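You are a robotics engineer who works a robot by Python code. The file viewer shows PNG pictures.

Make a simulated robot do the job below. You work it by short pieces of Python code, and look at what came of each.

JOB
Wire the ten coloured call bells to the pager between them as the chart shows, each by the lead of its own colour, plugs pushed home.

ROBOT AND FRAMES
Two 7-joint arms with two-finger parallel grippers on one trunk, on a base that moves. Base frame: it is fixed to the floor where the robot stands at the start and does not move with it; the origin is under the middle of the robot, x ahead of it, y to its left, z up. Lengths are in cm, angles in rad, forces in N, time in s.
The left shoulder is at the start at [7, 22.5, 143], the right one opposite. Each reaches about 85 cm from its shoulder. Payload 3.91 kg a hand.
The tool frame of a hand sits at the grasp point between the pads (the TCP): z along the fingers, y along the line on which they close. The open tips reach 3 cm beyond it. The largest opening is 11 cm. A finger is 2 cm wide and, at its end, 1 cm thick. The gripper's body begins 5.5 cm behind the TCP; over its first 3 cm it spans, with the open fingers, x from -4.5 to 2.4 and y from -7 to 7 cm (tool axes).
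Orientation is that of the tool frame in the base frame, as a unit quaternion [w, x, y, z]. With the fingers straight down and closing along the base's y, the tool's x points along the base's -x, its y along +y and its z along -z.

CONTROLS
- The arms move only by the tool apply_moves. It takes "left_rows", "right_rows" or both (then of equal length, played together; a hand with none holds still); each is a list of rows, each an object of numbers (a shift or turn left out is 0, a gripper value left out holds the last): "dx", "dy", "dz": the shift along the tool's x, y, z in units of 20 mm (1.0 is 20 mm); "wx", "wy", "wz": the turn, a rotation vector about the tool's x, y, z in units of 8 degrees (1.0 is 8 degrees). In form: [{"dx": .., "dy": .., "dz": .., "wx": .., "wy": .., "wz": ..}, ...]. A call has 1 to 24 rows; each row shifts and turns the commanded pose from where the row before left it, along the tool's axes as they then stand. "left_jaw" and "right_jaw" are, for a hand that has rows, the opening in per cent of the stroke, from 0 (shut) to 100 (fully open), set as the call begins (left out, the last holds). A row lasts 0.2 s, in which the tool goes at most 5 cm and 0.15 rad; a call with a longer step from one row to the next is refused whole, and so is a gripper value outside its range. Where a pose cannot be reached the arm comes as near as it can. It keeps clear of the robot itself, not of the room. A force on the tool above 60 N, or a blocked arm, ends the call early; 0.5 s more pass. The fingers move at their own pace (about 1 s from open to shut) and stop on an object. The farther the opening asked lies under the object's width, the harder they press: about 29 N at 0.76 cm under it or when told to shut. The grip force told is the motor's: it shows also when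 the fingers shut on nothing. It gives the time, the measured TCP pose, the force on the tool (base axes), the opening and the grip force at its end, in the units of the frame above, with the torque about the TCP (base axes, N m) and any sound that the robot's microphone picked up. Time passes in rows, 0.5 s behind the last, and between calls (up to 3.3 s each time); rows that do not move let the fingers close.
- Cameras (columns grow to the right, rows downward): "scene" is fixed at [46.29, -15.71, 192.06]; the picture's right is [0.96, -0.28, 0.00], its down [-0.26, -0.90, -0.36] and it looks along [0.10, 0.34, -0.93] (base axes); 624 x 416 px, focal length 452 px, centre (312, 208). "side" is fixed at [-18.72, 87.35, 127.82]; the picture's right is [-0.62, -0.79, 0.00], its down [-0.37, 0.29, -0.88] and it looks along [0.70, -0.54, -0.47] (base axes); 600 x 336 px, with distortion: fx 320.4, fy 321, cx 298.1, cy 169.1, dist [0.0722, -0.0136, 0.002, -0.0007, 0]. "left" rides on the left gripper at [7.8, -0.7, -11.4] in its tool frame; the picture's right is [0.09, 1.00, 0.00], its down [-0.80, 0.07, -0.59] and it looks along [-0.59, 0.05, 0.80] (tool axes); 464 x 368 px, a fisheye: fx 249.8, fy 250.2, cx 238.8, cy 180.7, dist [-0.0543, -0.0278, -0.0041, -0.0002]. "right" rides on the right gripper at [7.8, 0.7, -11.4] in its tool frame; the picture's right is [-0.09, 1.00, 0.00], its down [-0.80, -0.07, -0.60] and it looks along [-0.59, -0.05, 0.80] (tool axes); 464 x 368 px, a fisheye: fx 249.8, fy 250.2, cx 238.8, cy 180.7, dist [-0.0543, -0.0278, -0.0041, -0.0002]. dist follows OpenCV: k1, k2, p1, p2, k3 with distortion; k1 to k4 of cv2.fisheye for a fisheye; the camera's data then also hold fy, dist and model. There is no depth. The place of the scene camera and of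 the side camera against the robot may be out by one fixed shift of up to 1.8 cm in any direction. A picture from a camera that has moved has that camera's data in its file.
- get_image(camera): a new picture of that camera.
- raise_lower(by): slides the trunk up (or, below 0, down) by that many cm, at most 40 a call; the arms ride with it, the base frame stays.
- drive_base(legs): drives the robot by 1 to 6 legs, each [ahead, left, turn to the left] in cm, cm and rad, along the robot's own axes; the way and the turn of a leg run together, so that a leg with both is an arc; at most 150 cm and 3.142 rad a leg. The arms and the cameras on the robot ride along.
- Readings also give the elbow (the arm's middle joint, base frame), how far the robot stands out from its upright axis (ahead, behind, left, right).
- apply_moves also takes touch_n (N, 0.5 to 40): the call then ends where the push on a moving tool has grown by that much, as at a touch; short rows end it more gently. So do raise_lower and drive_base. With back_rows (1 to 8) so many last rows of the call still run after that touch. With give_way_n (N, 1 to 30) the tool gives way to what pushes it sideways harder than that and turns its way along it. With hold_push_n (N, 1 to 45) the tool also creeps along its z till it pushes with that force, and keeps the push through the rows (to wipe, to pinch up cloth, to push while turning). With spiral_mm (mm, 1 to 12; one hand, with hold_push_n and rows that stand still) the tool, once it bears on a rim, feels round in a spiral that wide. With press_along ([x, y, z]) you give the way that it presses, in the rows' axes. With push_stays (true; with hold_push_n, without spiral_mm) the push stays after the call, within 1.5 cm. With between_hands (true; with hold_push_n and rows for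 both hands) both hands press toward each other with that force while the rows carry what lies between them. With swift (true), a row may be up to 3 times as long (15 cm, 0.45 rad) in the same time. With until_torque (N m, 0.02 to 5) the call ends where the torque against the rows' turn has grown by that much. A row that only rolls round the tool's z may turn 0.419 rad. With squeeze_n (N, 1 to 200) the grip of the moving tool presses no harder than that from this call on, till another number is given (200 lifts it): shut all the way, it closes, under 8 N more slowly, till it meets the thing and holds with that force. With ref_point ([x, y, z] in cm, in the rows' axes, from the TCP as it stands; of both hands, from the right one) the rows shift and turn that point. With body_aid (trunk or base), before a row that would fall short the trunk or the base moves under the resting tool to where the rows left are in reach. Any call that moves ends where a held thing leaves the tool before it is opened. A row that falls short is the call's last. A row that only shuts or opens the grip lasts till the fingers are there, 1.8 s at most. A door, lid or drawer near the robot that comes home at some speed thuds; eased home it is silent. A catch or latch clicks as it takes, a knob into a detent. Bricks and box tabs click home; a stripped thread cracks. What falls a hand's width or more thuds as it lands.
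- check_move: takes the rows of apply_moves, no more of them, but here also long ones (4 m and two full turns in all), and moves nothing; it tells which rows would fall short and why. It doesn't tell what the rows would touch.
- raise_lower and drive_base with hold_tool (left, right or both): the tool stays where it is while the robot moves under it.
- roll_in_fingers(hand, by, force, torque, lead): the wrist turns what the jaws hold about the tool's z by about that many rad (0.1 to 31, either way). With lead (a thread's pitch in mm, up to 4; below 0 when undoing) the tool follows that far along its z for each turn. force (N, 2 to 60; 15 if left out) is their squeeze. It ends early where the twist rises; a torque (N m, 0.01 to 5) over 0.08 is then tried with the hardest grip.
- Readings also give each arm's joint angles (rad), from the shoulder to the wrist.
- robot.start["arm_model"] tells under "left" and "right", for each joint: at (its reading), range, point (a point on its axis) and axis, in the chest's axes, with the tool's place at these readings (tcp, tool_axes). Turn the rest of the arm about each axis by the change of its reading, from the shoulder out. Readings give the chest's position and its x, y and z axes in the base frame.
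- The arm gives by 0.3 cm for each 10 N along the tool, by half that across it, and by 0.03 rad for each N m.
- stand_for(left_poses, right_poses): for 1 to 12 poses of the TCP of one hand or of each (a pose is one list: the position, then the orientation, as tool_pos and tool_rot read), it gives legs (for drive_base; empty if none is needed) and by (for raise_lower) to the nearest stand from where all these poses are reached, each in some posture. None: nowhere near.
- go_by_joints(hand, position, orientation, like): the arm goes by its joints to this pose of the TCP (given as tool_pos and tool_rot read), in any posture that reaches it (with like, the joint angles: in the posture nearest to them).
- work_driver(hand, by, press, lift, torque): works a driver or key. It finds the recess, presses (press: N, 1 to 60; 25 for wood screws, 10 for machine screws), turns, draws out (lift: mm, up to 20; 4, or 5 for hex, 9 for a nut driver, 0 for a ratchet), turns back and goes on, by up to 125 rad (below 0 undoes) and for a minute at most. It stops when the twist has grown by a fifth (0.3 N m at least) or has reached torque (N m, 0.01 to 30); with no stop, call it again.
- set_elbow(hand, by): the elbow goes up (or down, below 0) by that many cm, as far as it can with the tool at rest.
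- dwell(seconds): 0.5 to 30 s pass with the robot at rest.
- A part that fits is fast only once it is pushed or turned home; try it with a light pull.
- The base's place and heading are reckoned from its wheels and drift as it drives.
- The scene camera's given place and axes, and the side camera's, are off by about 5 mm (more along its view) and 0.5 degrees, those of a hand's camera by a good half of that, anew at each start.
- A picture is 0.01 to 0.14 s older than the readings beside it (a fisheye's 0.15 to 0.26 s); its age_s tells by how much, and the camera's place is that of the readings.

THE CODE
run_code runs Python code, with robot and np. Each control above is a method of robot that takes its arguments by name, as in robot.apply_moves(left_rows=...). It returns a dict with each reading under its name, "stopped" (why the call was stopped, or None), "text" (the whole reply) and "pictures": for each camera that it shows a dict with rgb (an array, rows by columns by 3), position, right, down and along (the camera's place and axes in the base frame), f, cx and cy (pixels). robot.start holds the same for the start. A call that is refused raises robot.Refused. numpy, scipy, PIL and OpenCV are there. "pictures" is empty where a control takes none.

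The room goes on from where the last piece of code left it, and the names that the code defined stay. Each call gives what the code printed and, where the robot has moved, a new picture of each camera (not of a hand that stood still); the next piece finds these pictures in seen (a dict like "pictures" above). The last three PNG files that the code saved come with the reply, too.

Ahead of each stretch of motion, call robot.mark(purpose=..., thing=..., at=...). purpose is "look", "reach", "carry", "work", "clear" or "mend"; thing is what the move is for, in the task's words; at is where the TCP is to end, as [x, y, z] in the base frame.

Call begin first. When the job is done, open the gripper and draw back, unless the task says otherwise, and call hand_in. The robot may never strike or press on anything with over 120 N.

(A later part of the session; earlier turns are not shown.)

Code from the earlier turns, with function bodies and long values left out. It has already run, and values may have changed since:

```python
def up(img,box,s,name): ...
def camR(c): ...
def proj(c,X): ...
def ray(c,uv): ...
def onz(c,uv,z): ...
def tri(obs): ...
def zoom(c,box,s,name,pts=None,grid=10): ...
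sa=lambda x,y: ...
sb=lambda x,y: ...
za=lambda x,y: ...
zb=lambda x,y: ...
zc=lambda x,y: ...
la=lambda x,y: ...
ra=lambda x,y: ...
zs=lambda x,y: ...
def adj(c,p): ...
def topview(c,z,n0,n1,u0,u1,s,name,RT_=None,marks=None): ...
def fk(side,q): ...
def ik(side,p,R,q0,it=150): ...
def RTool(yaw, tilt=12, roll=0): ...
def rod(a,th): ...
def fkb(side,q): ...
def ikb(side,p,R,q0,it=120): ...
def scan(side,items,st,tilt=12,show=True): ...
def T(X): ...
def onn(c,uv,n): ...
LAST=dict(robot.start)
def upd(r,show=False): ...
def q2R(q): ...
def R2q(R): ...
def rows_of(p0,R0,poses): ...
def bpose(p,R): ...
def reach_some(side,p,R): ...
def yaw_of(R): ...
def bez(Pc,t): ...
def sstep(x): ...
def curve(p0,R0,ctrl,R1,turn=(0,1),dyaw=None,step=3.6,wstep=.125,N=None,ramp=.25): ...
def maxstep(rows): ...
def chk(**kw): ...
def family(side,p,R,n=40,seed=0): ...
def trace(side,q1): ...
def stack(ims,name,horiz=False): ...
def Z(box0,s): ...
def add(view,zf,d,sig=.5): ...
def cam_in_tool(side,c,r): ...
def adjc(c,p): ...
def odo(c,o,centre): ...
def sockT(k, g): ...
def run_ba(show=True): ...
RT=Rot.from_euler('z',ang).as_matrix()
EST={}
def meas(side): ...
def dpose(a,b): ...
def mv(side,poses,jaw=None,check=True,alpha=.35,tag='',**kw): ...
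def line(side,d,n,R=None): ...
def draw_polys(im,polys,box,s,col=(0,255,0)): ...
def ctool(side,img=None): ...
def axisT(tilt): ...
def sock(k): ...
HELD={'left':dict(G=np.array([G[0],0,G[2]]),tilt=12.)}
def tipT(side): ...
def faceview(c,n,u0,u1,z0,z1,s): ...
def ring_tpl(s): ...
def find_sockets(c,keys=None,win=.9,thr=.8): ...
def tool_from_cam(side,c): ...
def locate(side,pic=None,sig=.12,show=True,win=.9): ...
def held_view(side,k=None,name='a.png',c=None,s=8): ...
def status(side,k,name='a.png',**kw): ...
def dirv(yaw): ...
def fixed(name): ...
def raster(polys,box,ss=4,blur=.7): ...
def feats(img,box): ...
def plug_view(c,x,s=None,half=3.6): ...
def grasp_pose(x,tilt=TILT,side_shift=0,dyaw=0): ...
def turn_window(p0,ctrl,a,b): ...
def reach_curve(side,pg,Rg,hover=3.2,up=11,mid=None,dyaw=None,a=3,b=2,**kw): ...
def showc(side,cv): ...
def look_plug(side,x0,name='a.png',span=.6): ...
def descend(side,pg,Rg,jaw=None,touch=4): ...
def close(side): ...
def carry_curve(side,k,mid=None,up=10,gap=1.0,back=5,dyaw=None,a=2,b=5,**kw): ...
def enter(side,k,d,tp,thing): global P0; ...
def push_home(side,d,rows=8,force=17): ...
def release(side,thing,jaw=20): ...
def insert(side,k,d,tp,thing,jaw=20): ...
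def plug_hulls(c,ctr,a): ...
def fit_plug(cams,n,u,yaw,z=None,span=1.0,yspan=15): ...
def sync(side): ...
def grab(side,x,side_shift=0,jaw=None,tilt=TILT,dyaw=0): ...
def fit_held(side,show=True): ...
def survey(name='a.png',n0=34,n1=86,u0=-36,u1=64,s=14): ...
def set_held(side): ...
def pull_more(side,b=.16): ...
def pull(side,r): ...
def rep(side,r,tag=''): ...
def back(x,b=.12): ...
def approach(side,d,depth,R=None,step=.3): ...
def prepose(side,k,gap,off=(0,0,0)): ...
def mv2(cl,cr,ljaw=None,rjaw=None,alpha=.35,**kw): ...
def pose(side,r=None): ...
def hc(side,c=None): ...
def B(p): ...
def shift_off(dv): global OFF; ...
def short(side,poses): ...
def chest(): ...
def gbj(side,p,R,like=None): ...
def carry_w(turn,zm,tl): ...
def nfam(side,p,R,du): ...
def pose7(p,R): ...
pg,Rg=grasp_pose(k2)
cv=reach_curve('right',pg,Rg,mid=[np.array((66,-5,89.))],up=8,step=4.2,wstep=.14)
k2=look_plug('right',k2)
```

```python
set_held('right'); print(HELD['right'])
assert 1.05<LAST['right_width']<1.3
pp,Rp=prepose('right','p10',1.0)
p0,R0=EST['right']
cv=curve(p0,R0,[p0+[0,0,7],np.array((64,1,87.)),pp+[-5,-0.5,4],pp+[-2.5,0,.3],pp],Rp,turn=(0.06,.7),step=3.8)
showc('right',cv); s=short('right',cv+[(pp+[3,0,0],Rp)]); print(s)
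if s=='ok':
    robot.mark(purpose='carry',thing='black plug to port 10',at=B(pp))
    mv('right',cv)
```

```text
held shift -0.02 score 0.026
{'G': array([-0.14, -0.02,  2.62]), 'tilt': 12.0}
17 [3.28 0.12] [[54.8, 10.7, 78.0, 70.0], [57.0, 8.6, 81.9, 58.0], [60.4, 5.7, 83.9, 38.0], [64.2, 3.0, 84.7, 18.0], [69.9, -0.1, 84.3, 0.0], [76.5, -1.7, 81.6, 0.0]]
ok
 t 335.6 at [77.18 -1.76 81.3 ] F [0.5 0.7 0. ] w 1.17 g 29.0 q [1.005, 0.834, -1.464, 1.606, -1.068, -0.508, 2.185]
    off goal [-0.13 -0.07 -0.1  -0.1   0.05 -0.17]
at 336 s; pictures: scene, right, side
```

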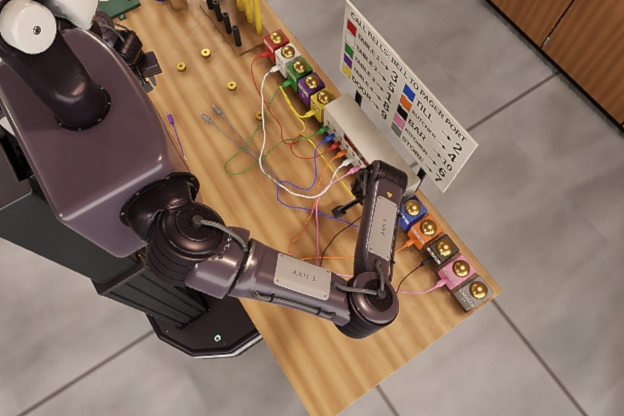

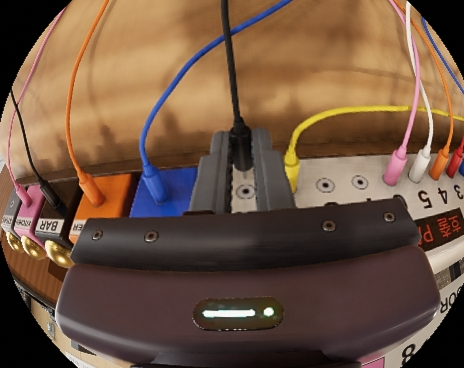

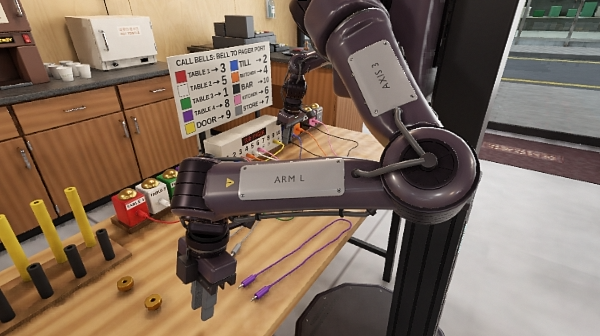

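```python
d,tp=status('right','p10',sig=.15)
```

```text
sockets ['p7', 'p8', 'p10'] max px 0.08 fit-reading [-0.03  0.12 -0.17 -0.01  0.02  0.02] fit-EST [-0.15  0.07 -0.13 -0.08  0.2  -0.13]
socket-tip [ 1.2  -0.03  0.1 ] pin dir [ 1. -0. -0.]
at 336 s; pictures: a.png
```

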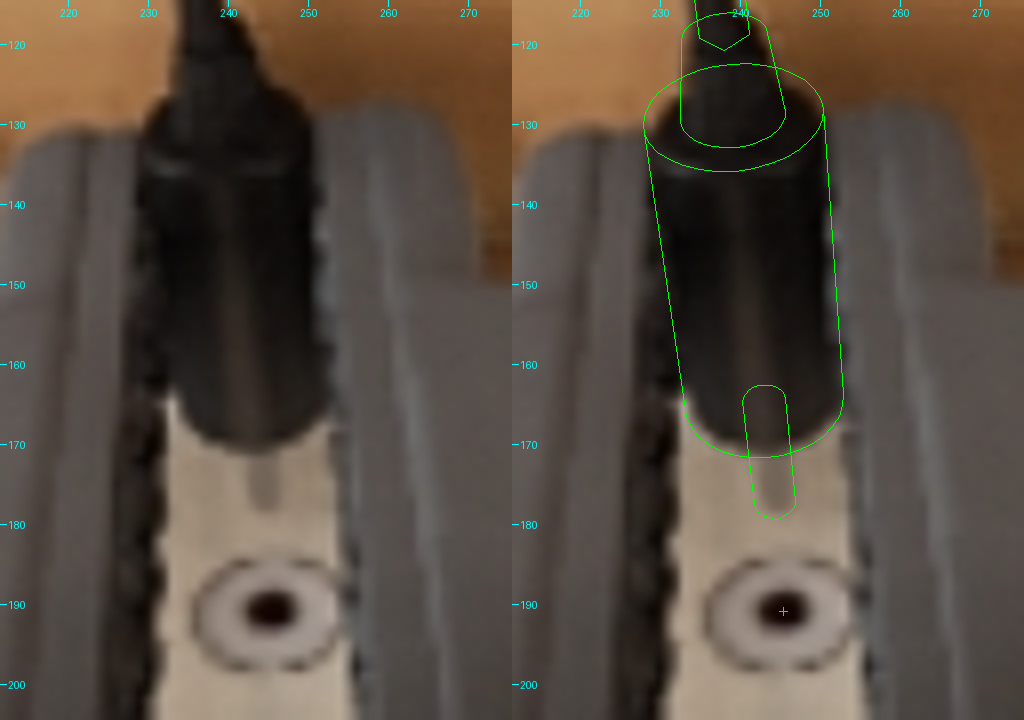

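```python
ok=insert('right','p10',d+[0,0,0.06],tp,'black plug in port 10'); print(ok)
```

```text
enter t 337.4 at [79.19 -1.74 81.48] F [-4.2 -1.1  0.1] w 1.17 g 29.3 
    off goal [-0.18 -0.   -0.04 -0.13  0.39 -0.12]
    depth 0.72
push t 339.1 at [79.8  -1.74 81.53] F [-17.   -0.1   4. ] w 1.17 g 29.2 
    >> heard: snap
    off goal [ 0.49  0.    0.02 -0.04  0.82  0.38]
    depth 1.33
pull t 340.0 at [79.77 -1.73 81.5 ] F [-2.3  1.4 -1.9] w 1.17 g 28.7 
    off goal [ 0.89  0.01 -0.03  0.19 -0.49 -0.32]
    pull 0.92 [-2.05  0.42 -1.59] moved -0.03
pull+ t 340.7 at [79.76 -1.73 81.49] F [ 3.4  1.7 -3.1] w 1.17 g 29.1 
    off goal [ 0.15  0.   -0.01  0.07 -0.36 -0.11]
    pull+ [ 3.18  1.55 -2.24] -0.01
open t 342.4 at [79.8  -1.78 81.49] F [1.3 0.  0. ] w 2.18 g 0.0 
    off goal [ 0.04 -0.05  0.    0.04  0.23  0.  ]
True
at 342 s; pictures: scene, right, side
```

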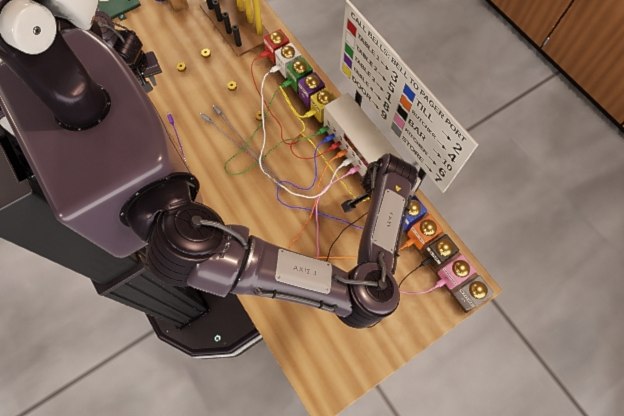

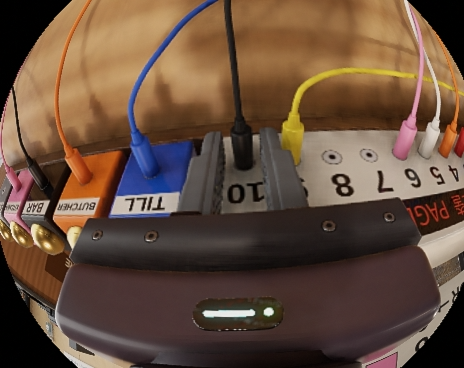

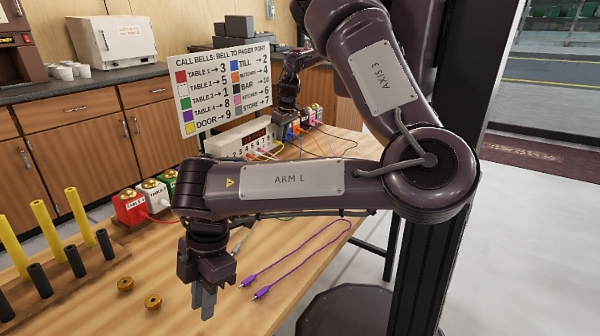

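```python
sc=fixed('scene')
topview(sc,74.2,36,86,-40,60,14,'a.png')
topview(sc,74.2,45,75,10,56,28,'b.png')
```

```text
at 342 s; pictures: a.png, b.png
```

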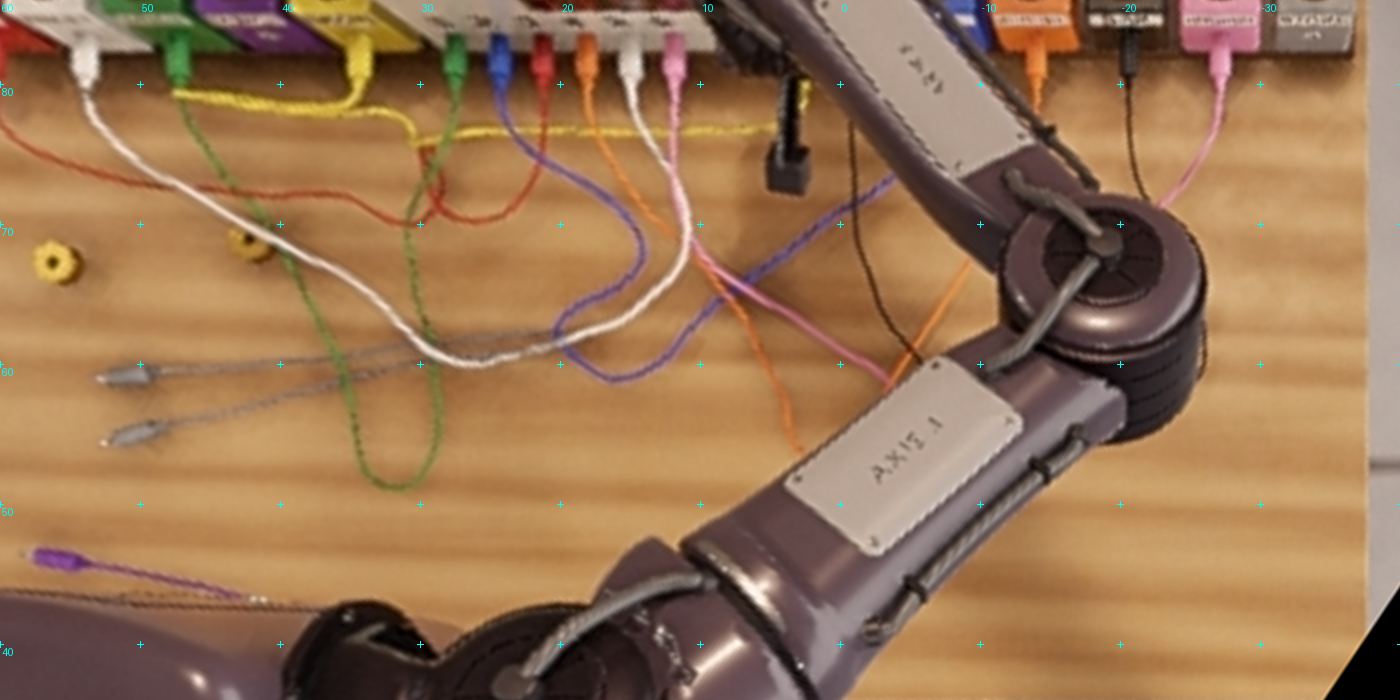

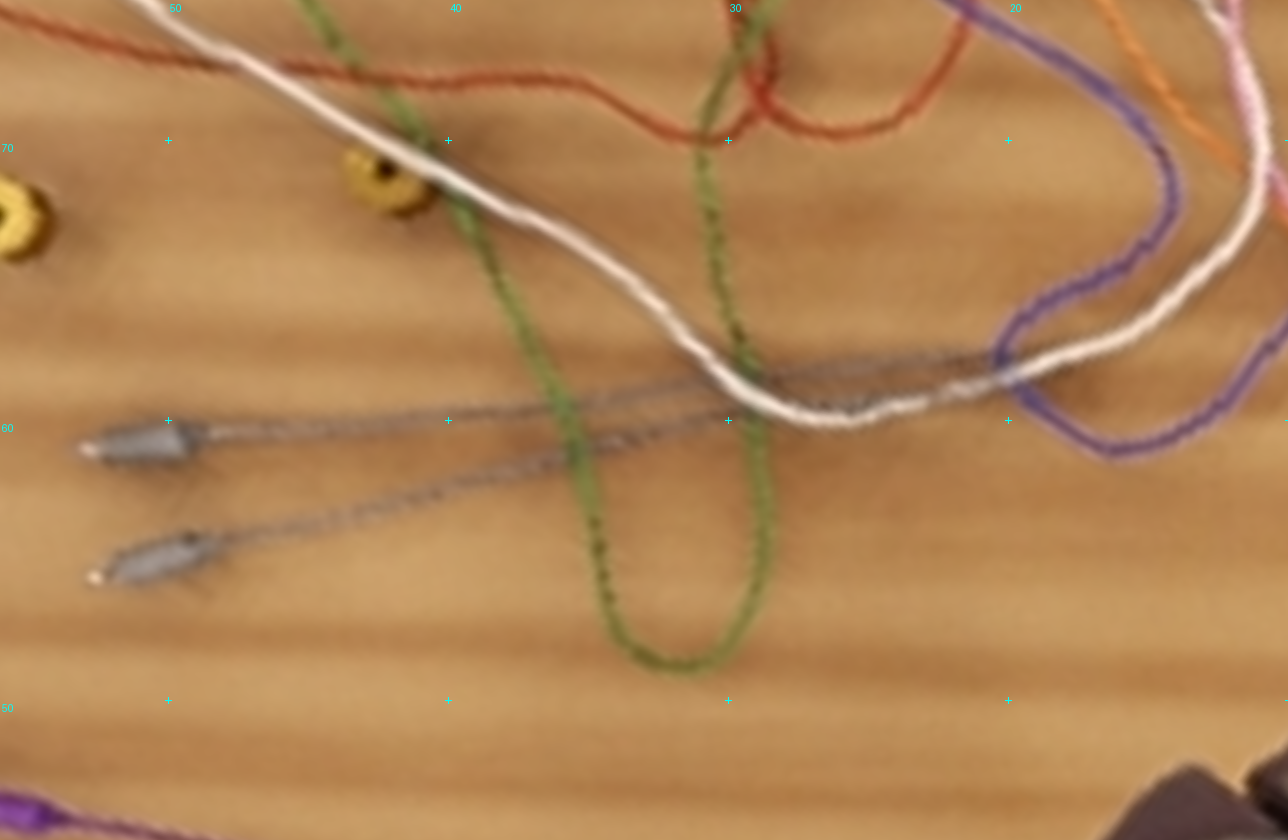

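```python
p0,R0=EST['right']
pg=np.array([59.3,33.0,76.95]); Rg=RTool(104,0)
cv=curve(p0,R0,[p0+[0,0,7],p0+[-6,3,9],np.array((62,22,89.)),pg+[0,0,8],pg+[0,0,3.5]],Rg,turn=(0.1,.92),step=4.2,wstep=.14)
showc('right',cv); s=short('right',cv+[(pg,Rg)]); print(s)
if s=='ok':
    robot.mark(purpose='reach',thing='grey lead inside the green loop',at=B(pg))
    mv('right',cv)
```

```text
21 [3.   0.12] [[79.8, -1.8, 82.3, 0.0], [76.8, 1.1, 87.1, 5.0], [72.0, 7.5, 88.4, 26.0], [68.4, 13.3, 88.2, 48.0], [65.3, 19.0, 87.5, 69.0], [62.1, 25.5, 85.9, 90.0], [59.6, 32.1, 82.5, 104.0]]
ok
 t 347.6 at [59.13 33.01 80.31] F [-0.2 -0.6 -0.6] w 2.18 g 0.0 q [1.265, -0.239, -1.993, 1.377, -1.176, -0.236, 1.393]
    off goal [-0.17  0.01 -0.14 -0.09 -0.4  -0.15]
at 348 s; pictures: scene, right, side
```

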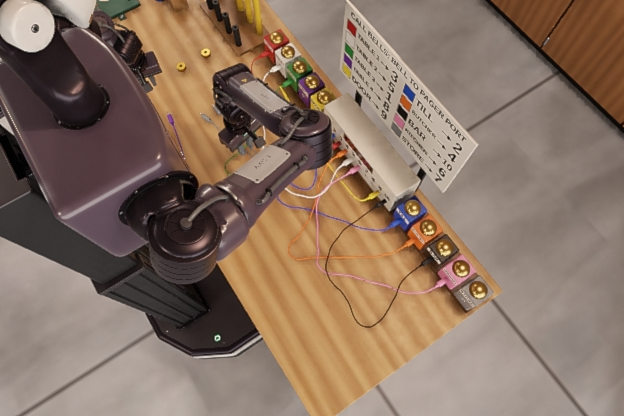

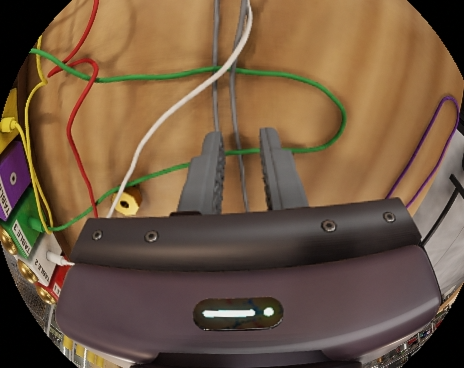

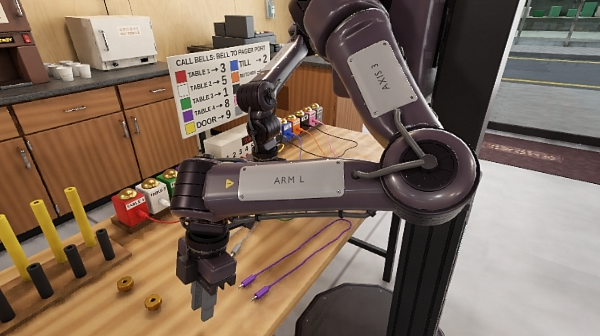

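```python
c=hc('right')
zoom(c,(170,40,310,180),7,'a.png')
topview(c,74.15,52,66,24,42,60,'b.png')
print(EST['right'][0],meas('right')[0])
```

```text
[59.24 33.01 80.4 ] [59.13 33.01 80.31]
at 348 s; pictures: a.png, b.png
```

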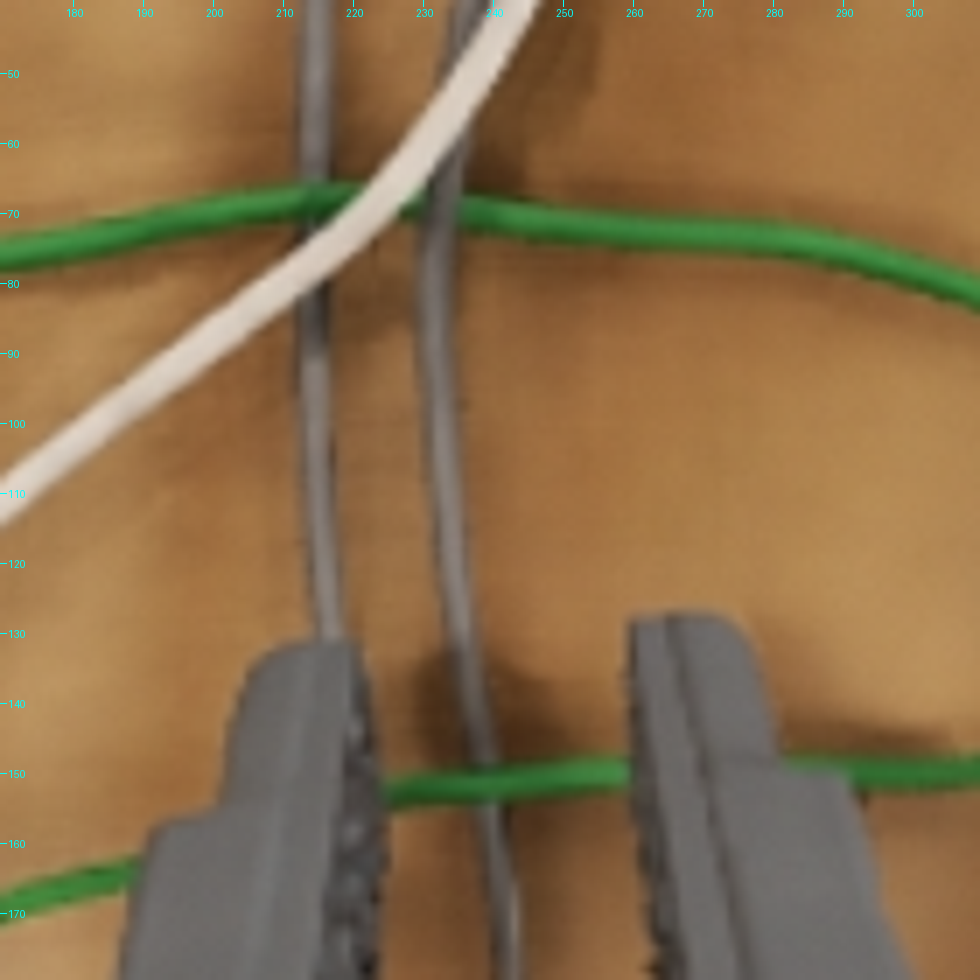

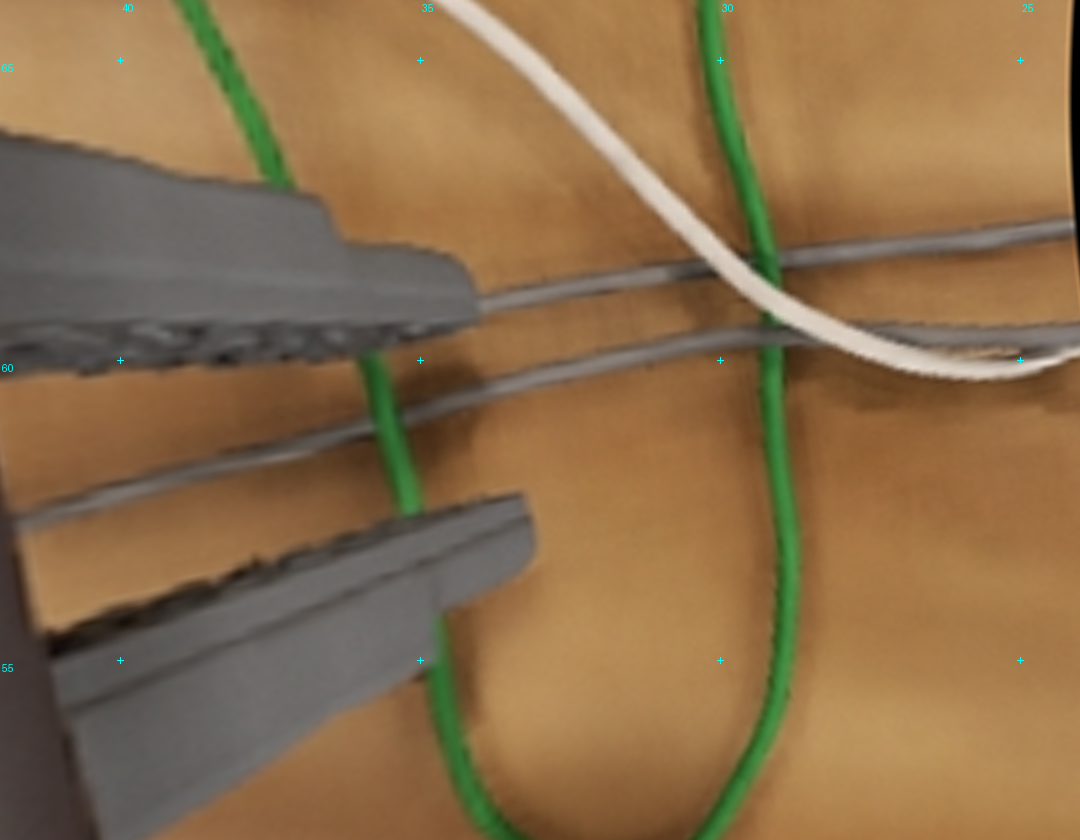

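```python
print([k for k in c.keys()])
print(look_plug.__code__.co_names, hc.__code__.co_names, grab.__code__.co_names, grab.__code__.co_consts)
import dis
print([ (i.opname,i.argval) for i in dis.get_instructions(look_plug) if i.opname.startswith(('LOAD','STORE','BINARY'))][:140])
```

```text
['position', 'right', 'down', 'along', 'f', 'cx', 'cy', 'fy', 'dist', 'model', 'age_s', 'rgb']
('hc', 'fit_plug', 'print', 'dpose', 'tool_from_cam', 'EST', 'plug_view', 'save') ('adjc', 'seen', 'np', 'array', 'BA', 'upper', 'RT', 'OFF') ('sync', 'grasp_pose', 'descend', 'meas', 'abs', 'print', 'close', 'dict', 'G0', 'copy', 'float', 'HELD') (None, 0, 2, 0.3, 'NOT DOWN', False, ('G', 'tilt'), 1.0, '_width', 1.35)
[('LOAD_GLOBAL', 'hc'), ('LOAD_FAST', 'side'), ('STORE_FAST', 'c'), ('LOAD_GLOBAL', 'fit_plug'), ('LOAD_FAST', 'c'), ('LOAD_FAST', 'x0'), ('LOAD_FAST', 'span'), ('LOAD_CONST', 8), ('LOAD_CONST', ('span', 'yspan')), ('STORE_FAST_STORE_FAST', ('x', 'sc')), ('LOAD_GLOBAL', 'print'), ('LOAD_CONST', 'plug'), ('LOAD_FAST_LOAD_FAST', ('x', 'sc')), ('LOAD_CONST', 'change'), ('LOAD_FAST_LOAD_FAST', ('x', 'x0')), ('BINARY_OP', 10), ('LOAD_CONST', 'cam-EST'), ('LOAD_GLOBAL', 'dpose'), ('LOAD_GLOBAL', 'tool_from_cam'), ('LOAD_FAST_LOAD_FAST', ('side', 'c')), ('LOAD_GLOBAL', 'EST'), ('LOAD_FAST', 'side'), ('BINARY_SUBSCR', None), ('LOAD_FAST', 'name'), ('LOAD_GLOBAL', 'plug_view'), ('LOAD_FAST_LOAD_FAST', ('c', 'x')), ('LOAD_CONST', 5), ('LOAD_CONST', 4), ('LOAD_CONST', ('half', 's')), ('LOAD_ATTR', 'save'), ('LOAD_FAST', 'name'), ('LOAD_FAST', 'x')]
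at 348 s; pictures: none, as the robot has not moved
```

```python
tc=tool_from_cam('right',c); print(tc[0],EST['right'][0])
delta=np.array([59.43,33.25,0])-tc[0]*[1,1,0]
p0,R0=EST['right']
Rg=RTool(104,0)
pa=np.array([p0[0]+delta[0],p0[1]+delta[1],78.6]); pb=pa.copy(); pb[2]=77.5
print(pa)
robot.mark(purpose='reach',thing='grey lead inside the green loop',at=B(pb-[0,0,.55]))
mv('right',[(p0+(pa-p0)*[.7,.7,.25],Rg),(p0+(pa-p0)*[1,1,.6],Rg),(pa,Rg),((pa+pb)/2,Rg),(pb,Rg)],jaw=10,alpha=0)
```

```text
[59.17 33.09 80.38] [59.24 33.01 80.4 ]
[59.5  33.16 78.6 ]
 t 348.9 at [59.39 33.14 77.46] F [1.5 1.  0.2] w 1.08 g 0.1 q [1.21, -0.262, -2.04, 1.281, -1.121, -0.241, 1.332]
    off goal [-0.11 -0.02 -0.04 -0.26 -0.4  -0.15]
at 349 s; pictures: scene, right, side
```

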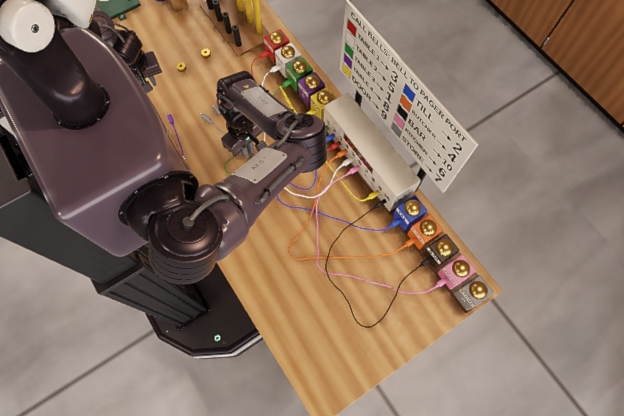

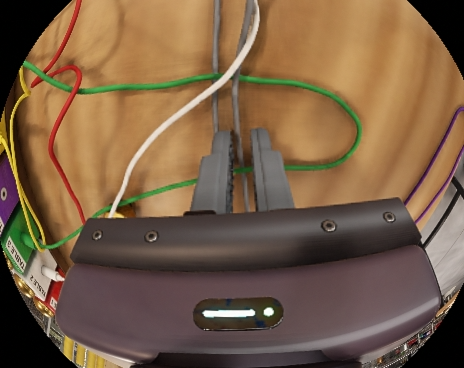

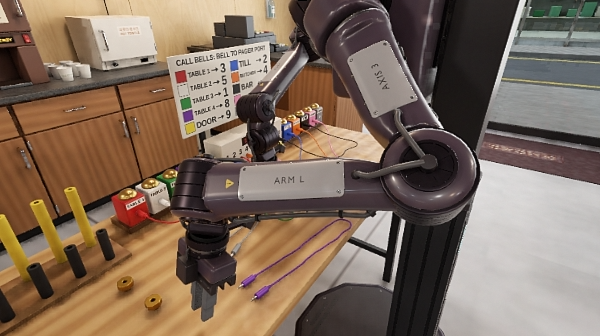

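```python
c=hc('right')
zoom(c,(200,90,280,170),12,'a.png')
```

```text
at 349 s; pictures: a.png
```

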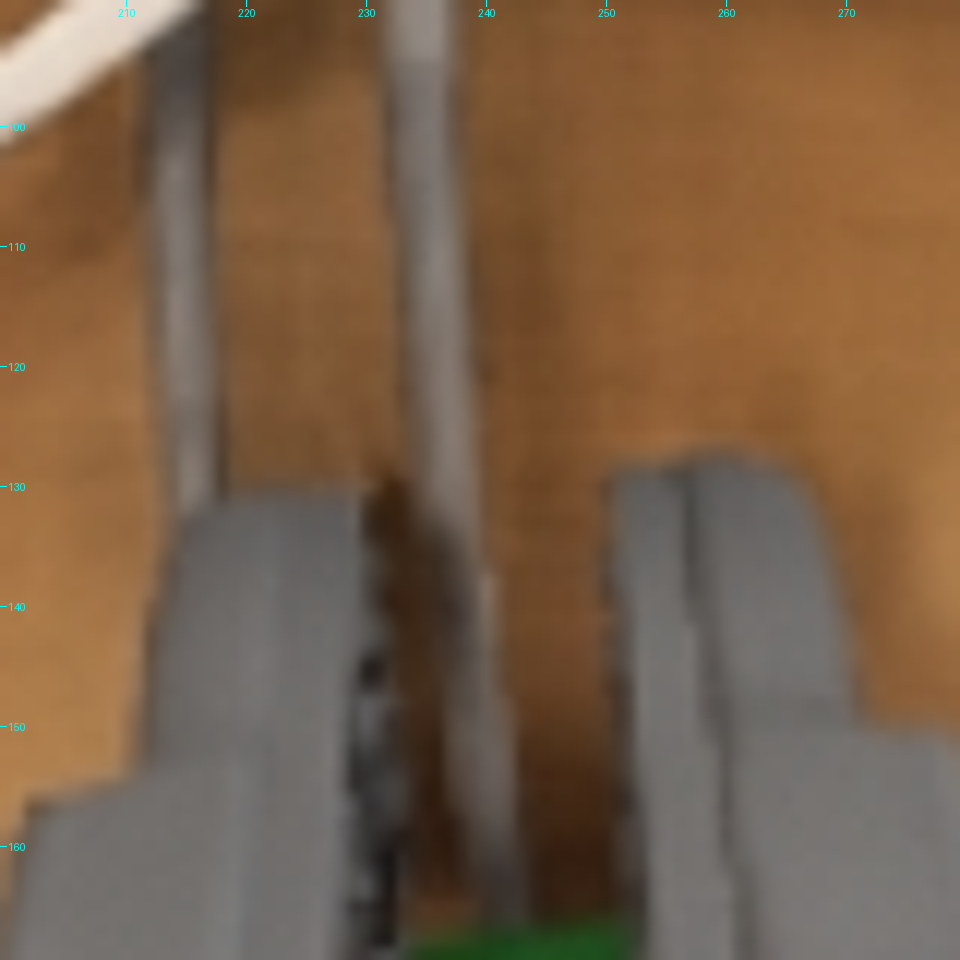

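```python
p0,R0=EST['right']
nl=np.array([-0.97,-0.24,0])
q=p0+0.06*nl
mv('right',[(q+[0,0,-.2],Rg),(q+[0,0,-.4],Rg),(q+[0,0,-.52],Rg),(q+[0,0,-.62],Rg),(q+[0,0,-.7],Rg)],touch_n=2.5,alpha=0,tag='down')
print(LAST['stopped'])
```

```text
STOPPED: stopped in row 3 (right hand): the force on the tool changed by as much as was asked; the commanded pose now lies on the row's line, as far along as the tool got
down t 349.9 at [59.35 32.99 77.39] F [ 0.2  0.5 -0.6] w 1.08 g 0.1 
    off goal [-0.09 -0.16  0.59 -0.26 -0.4  -0.15]
stopped in row 3 (right hand): the force on the tool changed by as much as was asked; the commanded pose now lies on the row's line, as far along as the tool got
at 350 s; pictures: scene, side
```

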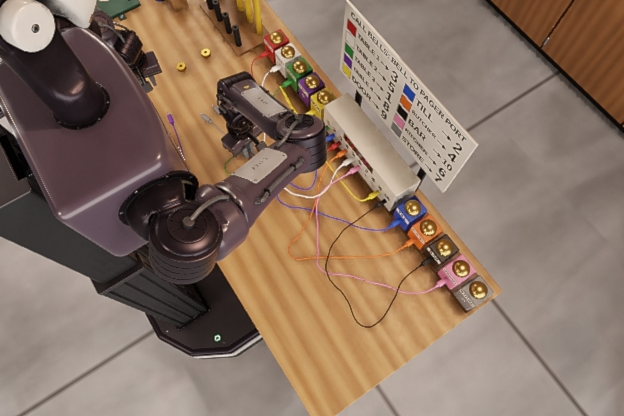

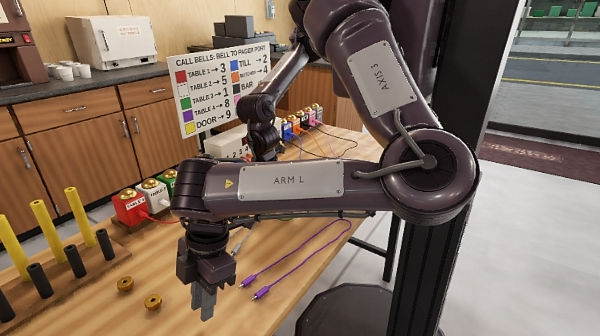

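```python
print(LAST['text'][:900])
seen['right']=robot.get_image(camera='right')['pictures']['right']
c=hc('right')
zoom(c,(200,90,280,170),12,'a.png'); print(EST['right'][0], tool_from_cam('right',c)[0])
```

```text
time_s: 349.9
left_tool_pos: [23.18, 77.93, 80.68]
left_tool_rot: [-0.07, 0.748, -0.655, -0.079]
left_contact_force: [0.4, 1.0, 0.0]
left_moment: [-0.01, 0.01, 0.0]
left_width: 2.17
left_gripper_force: 0.0
left_joint angles: [-0.925, 0.433, 0.686, 2.068, -1.154, -0.935, 2.346]
left_elbow: [-2.79, 58.61, 109.89]
right_tool_pos: [46.36, 49.76, 77.39]
right_tool_rot: [-0.001, 0.873, -0.488, 0.004]
right_contact_force: [0.0, 0.5, -0.6]
right_moment: [0.02, 0.02, -0.02]
right_width: 1.08
right_gripper_force: 0.1
right_joint angles: [1.206, -0.262, -2.04, 1.281, -1.119, -0.243, 1.332]
right_elbow: [56.57, 25.98, 116.44]
right joints allow a turn about the tool's z of: [2.094, -0.873]
trunk travel left (down, up): [-76.9, 17.1]
robot x, y, heading: [20.59, 28.32, 0.308]
stands out: [40.5, 26.5, 52.9, 28.9]
chest position: [20.82, 28.74, 127.26]
chest axes: [[0.9524, 0.3048, -0.002], [-0.3048, 0
[59.35 32.99 77.39] [59.48 33.16 77.42]
at 350 s; pictures: a.png
```

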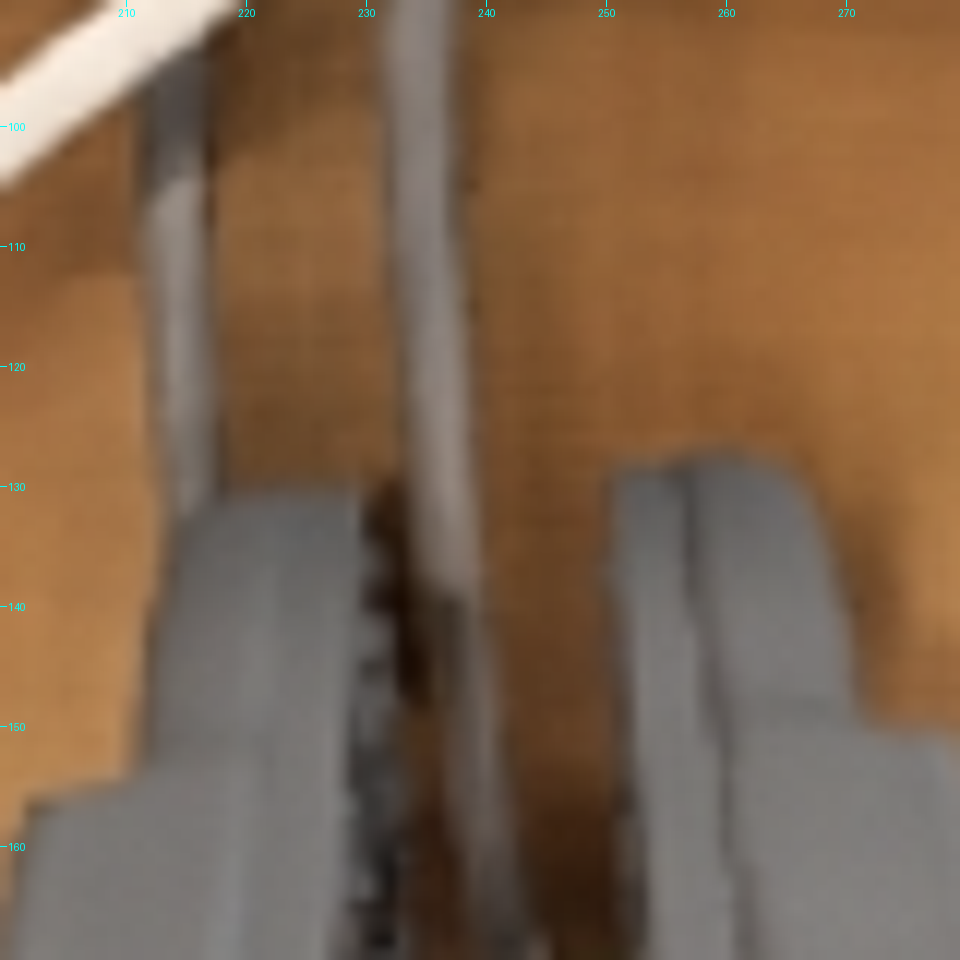

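```python
p0,R0=EST['right']
q=p0+0.05*nl
mv('right',[(q+[0,0,-.15],R0),(q+[0,0,-.3],R0),(q+[0,0,-.3],R0),(q+[0,0,-.3],R0)],alpha=0,tag='down')
print(LAST['right_mean force'])
```

```text
down t 350.8 at [59.3  32.96 77.35] F [-0.4  0.1  7.1] w 1.08 g 0.2 
    off goal [-0.   -0.01  0.26  0.16 -0.17  0.  ]
[0.72, 0.05, 7.16]
at 351 s; pictures: scene, side
```

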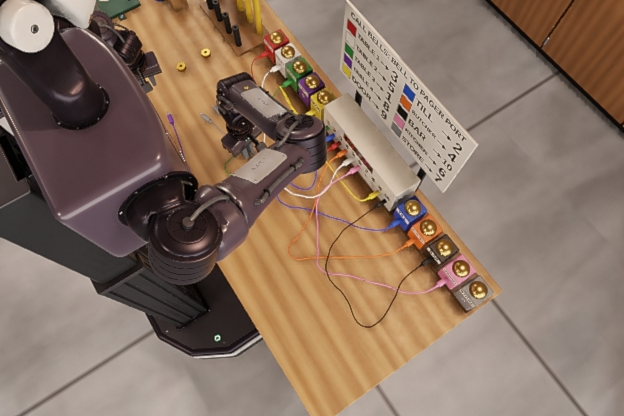

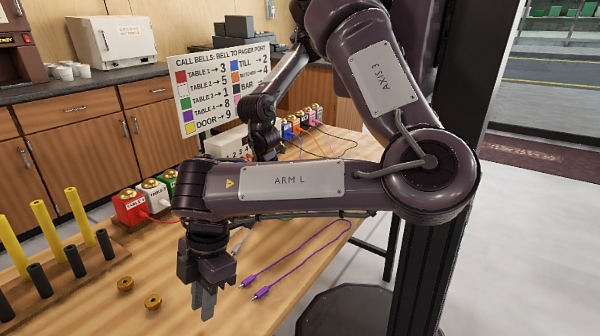

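```python
seen['right']=robot.get_image(camera='right')['pictures']['right']
c=hc('right')
zoom(c,(200,90,280,170),12,'a.png'); print(EST['right'][0], tool_from_cam('right',c)[0])
```

```text
[59.3  32.97 77.09] [59.35 33.2  77.26]
at 351 s; pictures: a.png
```

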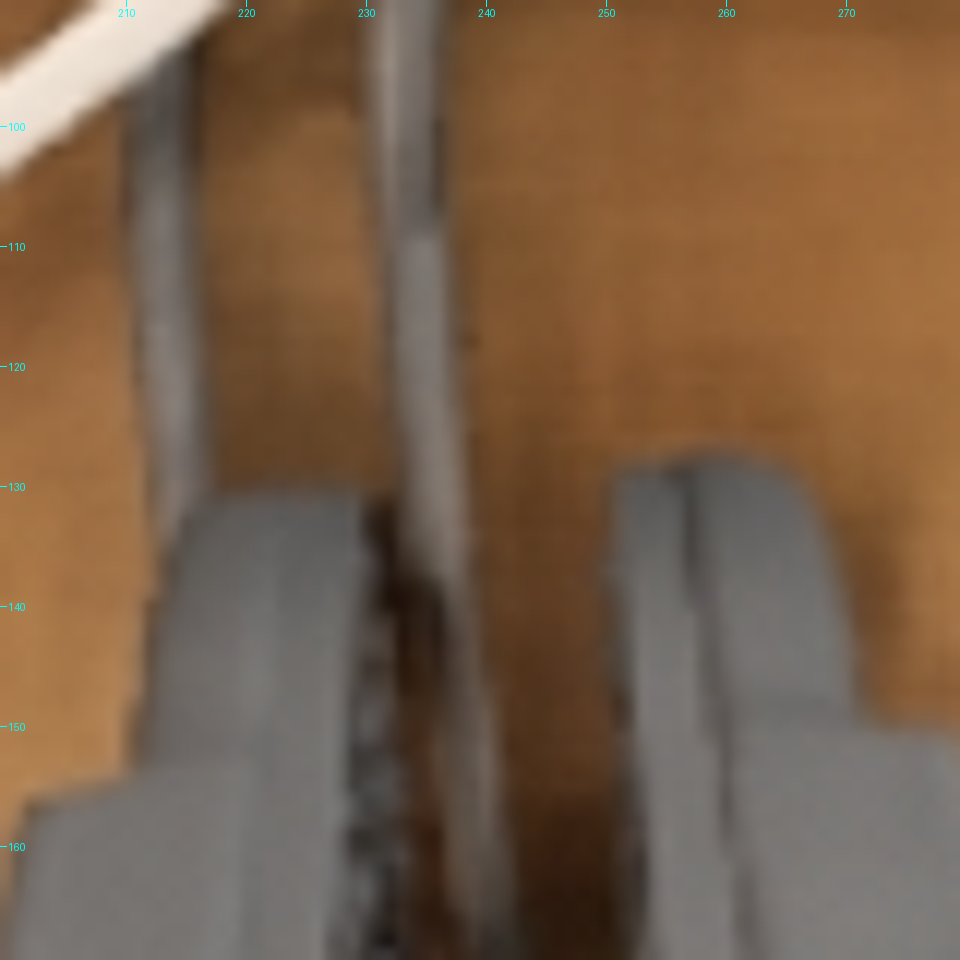

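```python
print(LAST['right_moment'], R0.T@RT.T@np.array(LAST['right_moment']))
p0,R0=EST['right']
robot.mark(purpose='reach',thing='grey lead inside the green loop',at=B(p0-[0,0,.1]))
mv('right',[(p0,R0)]*2+[(p0+[0,0,-.05],R0),(p0+[0,0,-.1],R0)]+[(p0+[0,0,-.1],R0)]*2,jaw=0,squeeze_n=18,alpha=0,tag='pinch')
print(LAST['right_mean force'])
```

```text
[0.05, -0.13, 0.02] [ 0.14  0.03 -0.02]
pinch t 352.8 at [59.39 33.17 77.42] F [ 2.9 -0.6  8.8] w 0.25 g 19.7 
    off goal [ 0.09  0.2   0.43  0.23 -0.41  0.26]
[2.36, 0.88, 9.59]
at 353 s; pictures: scene, right, side
```

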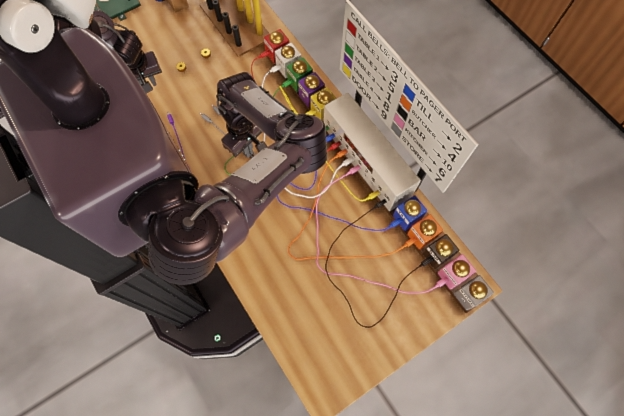

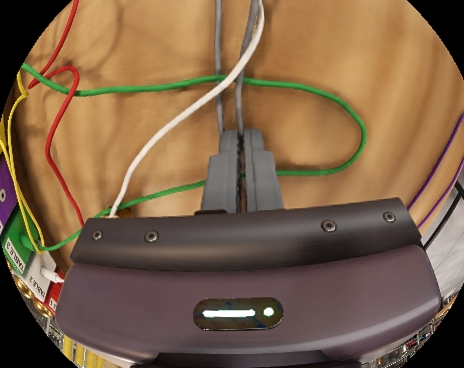

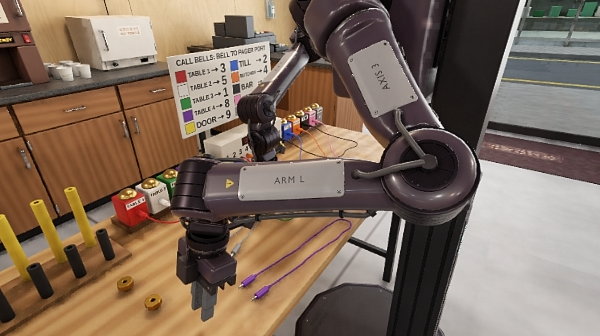

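```python
seen['right']=robot.get_image(camera='right')['pictures']['right']
c=hc('right')
zoom(c,(190,70,290,170),10,'a.png'); print(EST['right'][0], tool_from_cam('right',c)[0])
```

```text
[59.3  32.97 76.99] [59.43 33.16 77.3 ]
at 353 s; pictures: a.png
```

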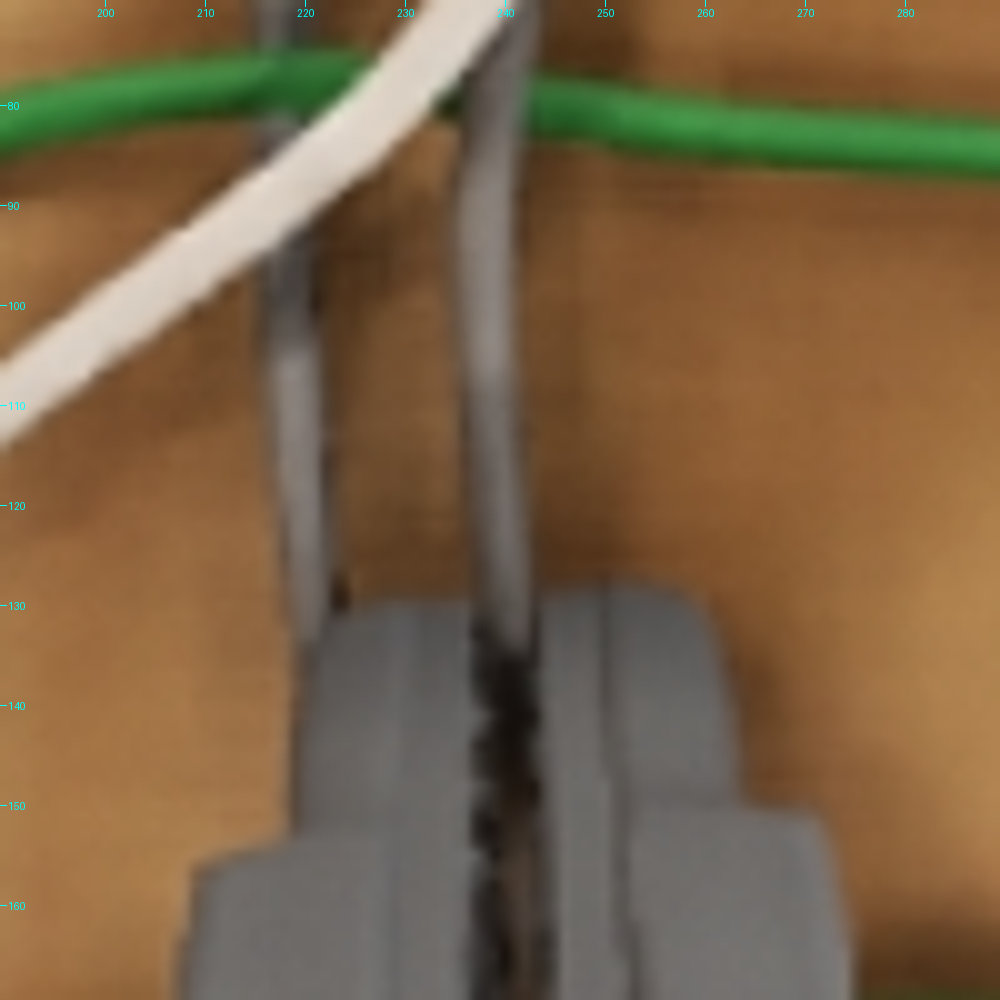

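```python
p0,R0=EST['right']
tgt=np.array((50.5,12,79.3))
cv=curve(p0,R0,[p0+[0,0,3],np.array((52,30,80.)),tgt],RTool(90,6),turn=(0.2,1),step=2.6)
showc('right',cv); s=short('right',cv+[(np.array((48,-5,79.3)),RTool(85,6))]); print(s)
if s=='ok':
    robot.mark(purpose='work',thing='grey lead, drawn out through the green loop',at=B(tgt))
    mv('right',cv,alpha=0.2)
```

```text
13 [2.35 0.04] [[59.2, 32.9, 77.6, 104.0], [55.5, 29.3, 79.5, 103.0], [52.5, 22.9, 79.7, 98.0], [51.0, 16.0, 79.5, 92.0], [50.5, 12.0, 79.3, 90.0]]
ok
 t 355.8 at [50.52 12.01 79.28] F [0.2 0.7 0.4] w 0.24 g 18.7 q [1.283, 0.506, -2.229, 2.128, -0.84, -0.604, 1.433]
    off goal [ 0.02  0.01 -0.02  0.11  0.18  0.36]
at 356 s; pictures: scene, right, side
```

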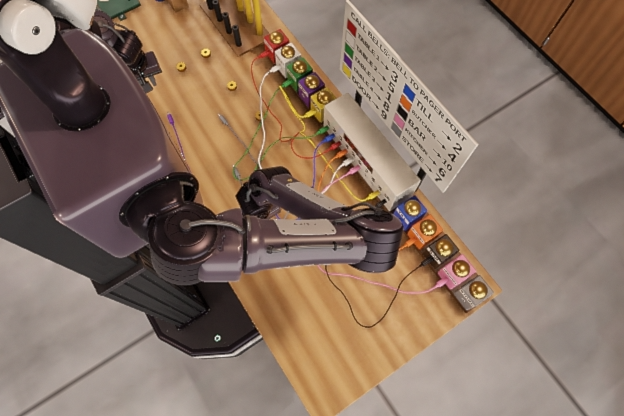

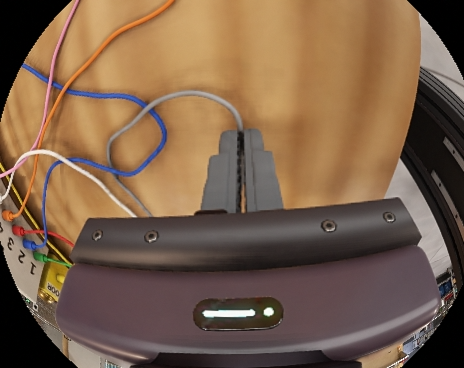

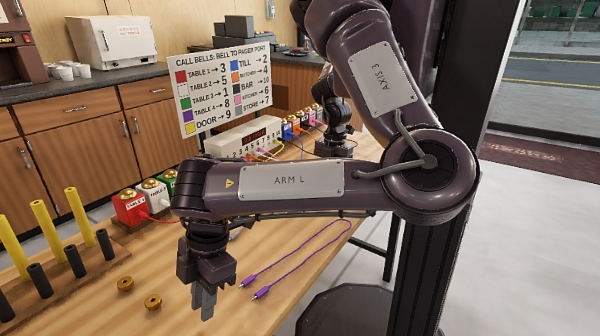

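```python
sc=fixed('scene')
topview(sc,74.2,40,82,0,56,24,'b.png')
```

```text
at 356 s; pictures: b.png
```

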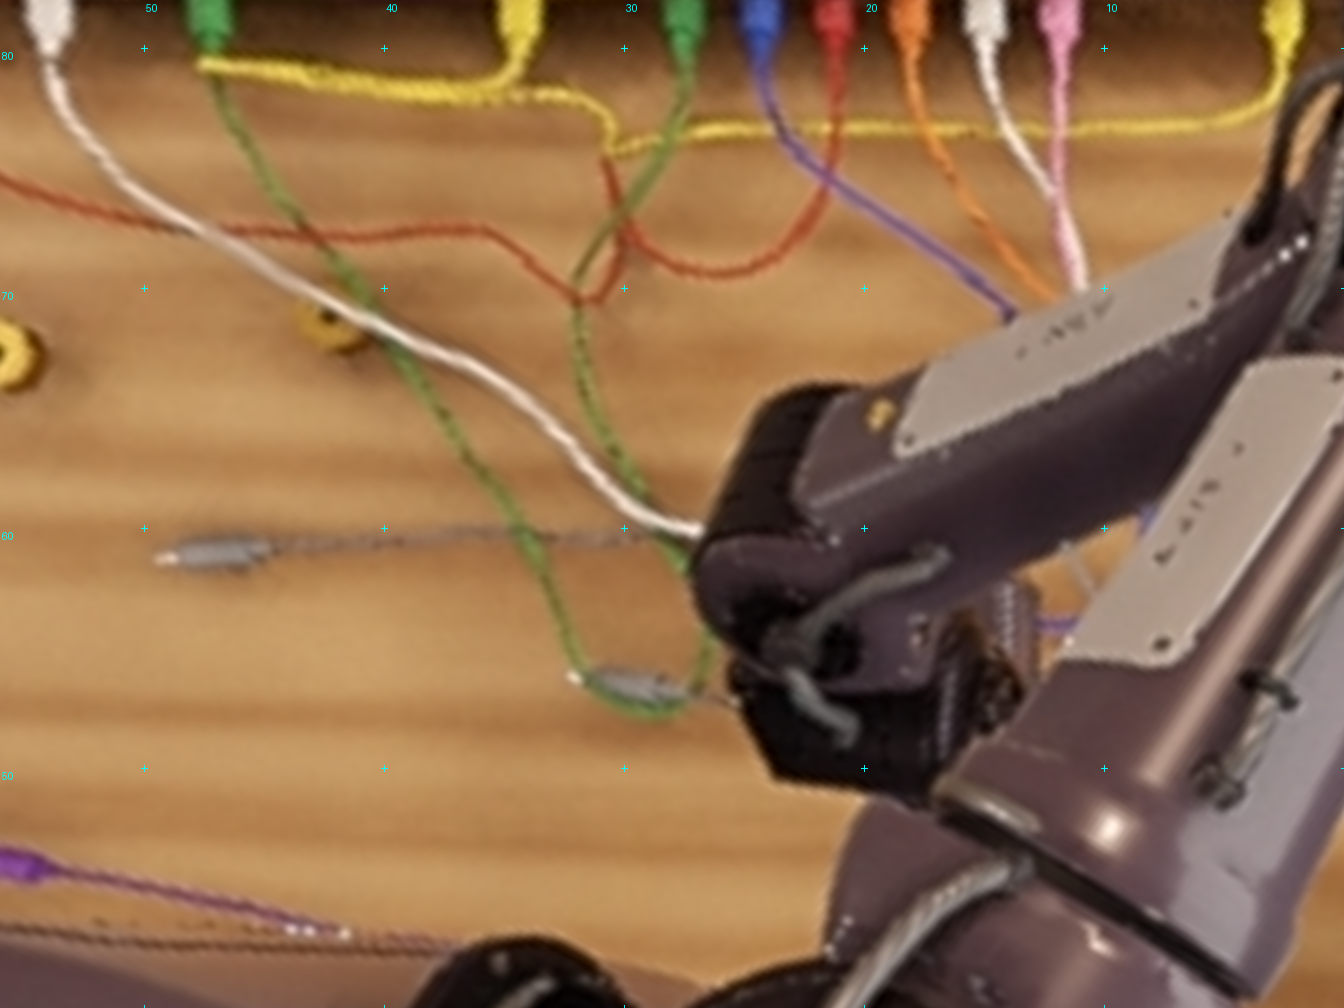

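```python
p0,R0=EST['right']
tgt=np.array((47.5,-1,78.3))
cv=curve(p0,R0,[np.array((48.8,5,79.6)),tgt],RTool(84,6),step=2.4,ramp=0.05)
showc('right',cv)
robot.mark(purpose='work',thing='grey lead, drawn out through the green loop',at=B(tgt))
mv('right',cv,touch_n=3.5)
```

```text
6 [2.33 0.02] [[50.0, 10.0, 79.4, 89.0], [48.4, 3.2, 79.0, 86.0]]
 t 362.3 at [47.64 -0.98 78.13] F [-0.7  0.4  0. ] w 0.24 g 18.9 q [1.04, 1.185, -2.147, 2.229, -0.592, -0.672, 0.784]
    off goal [ 0.14  0.02 -0.17 -0.19  0.15  0.05]
at 362 s; pictures: scene, right, side
```

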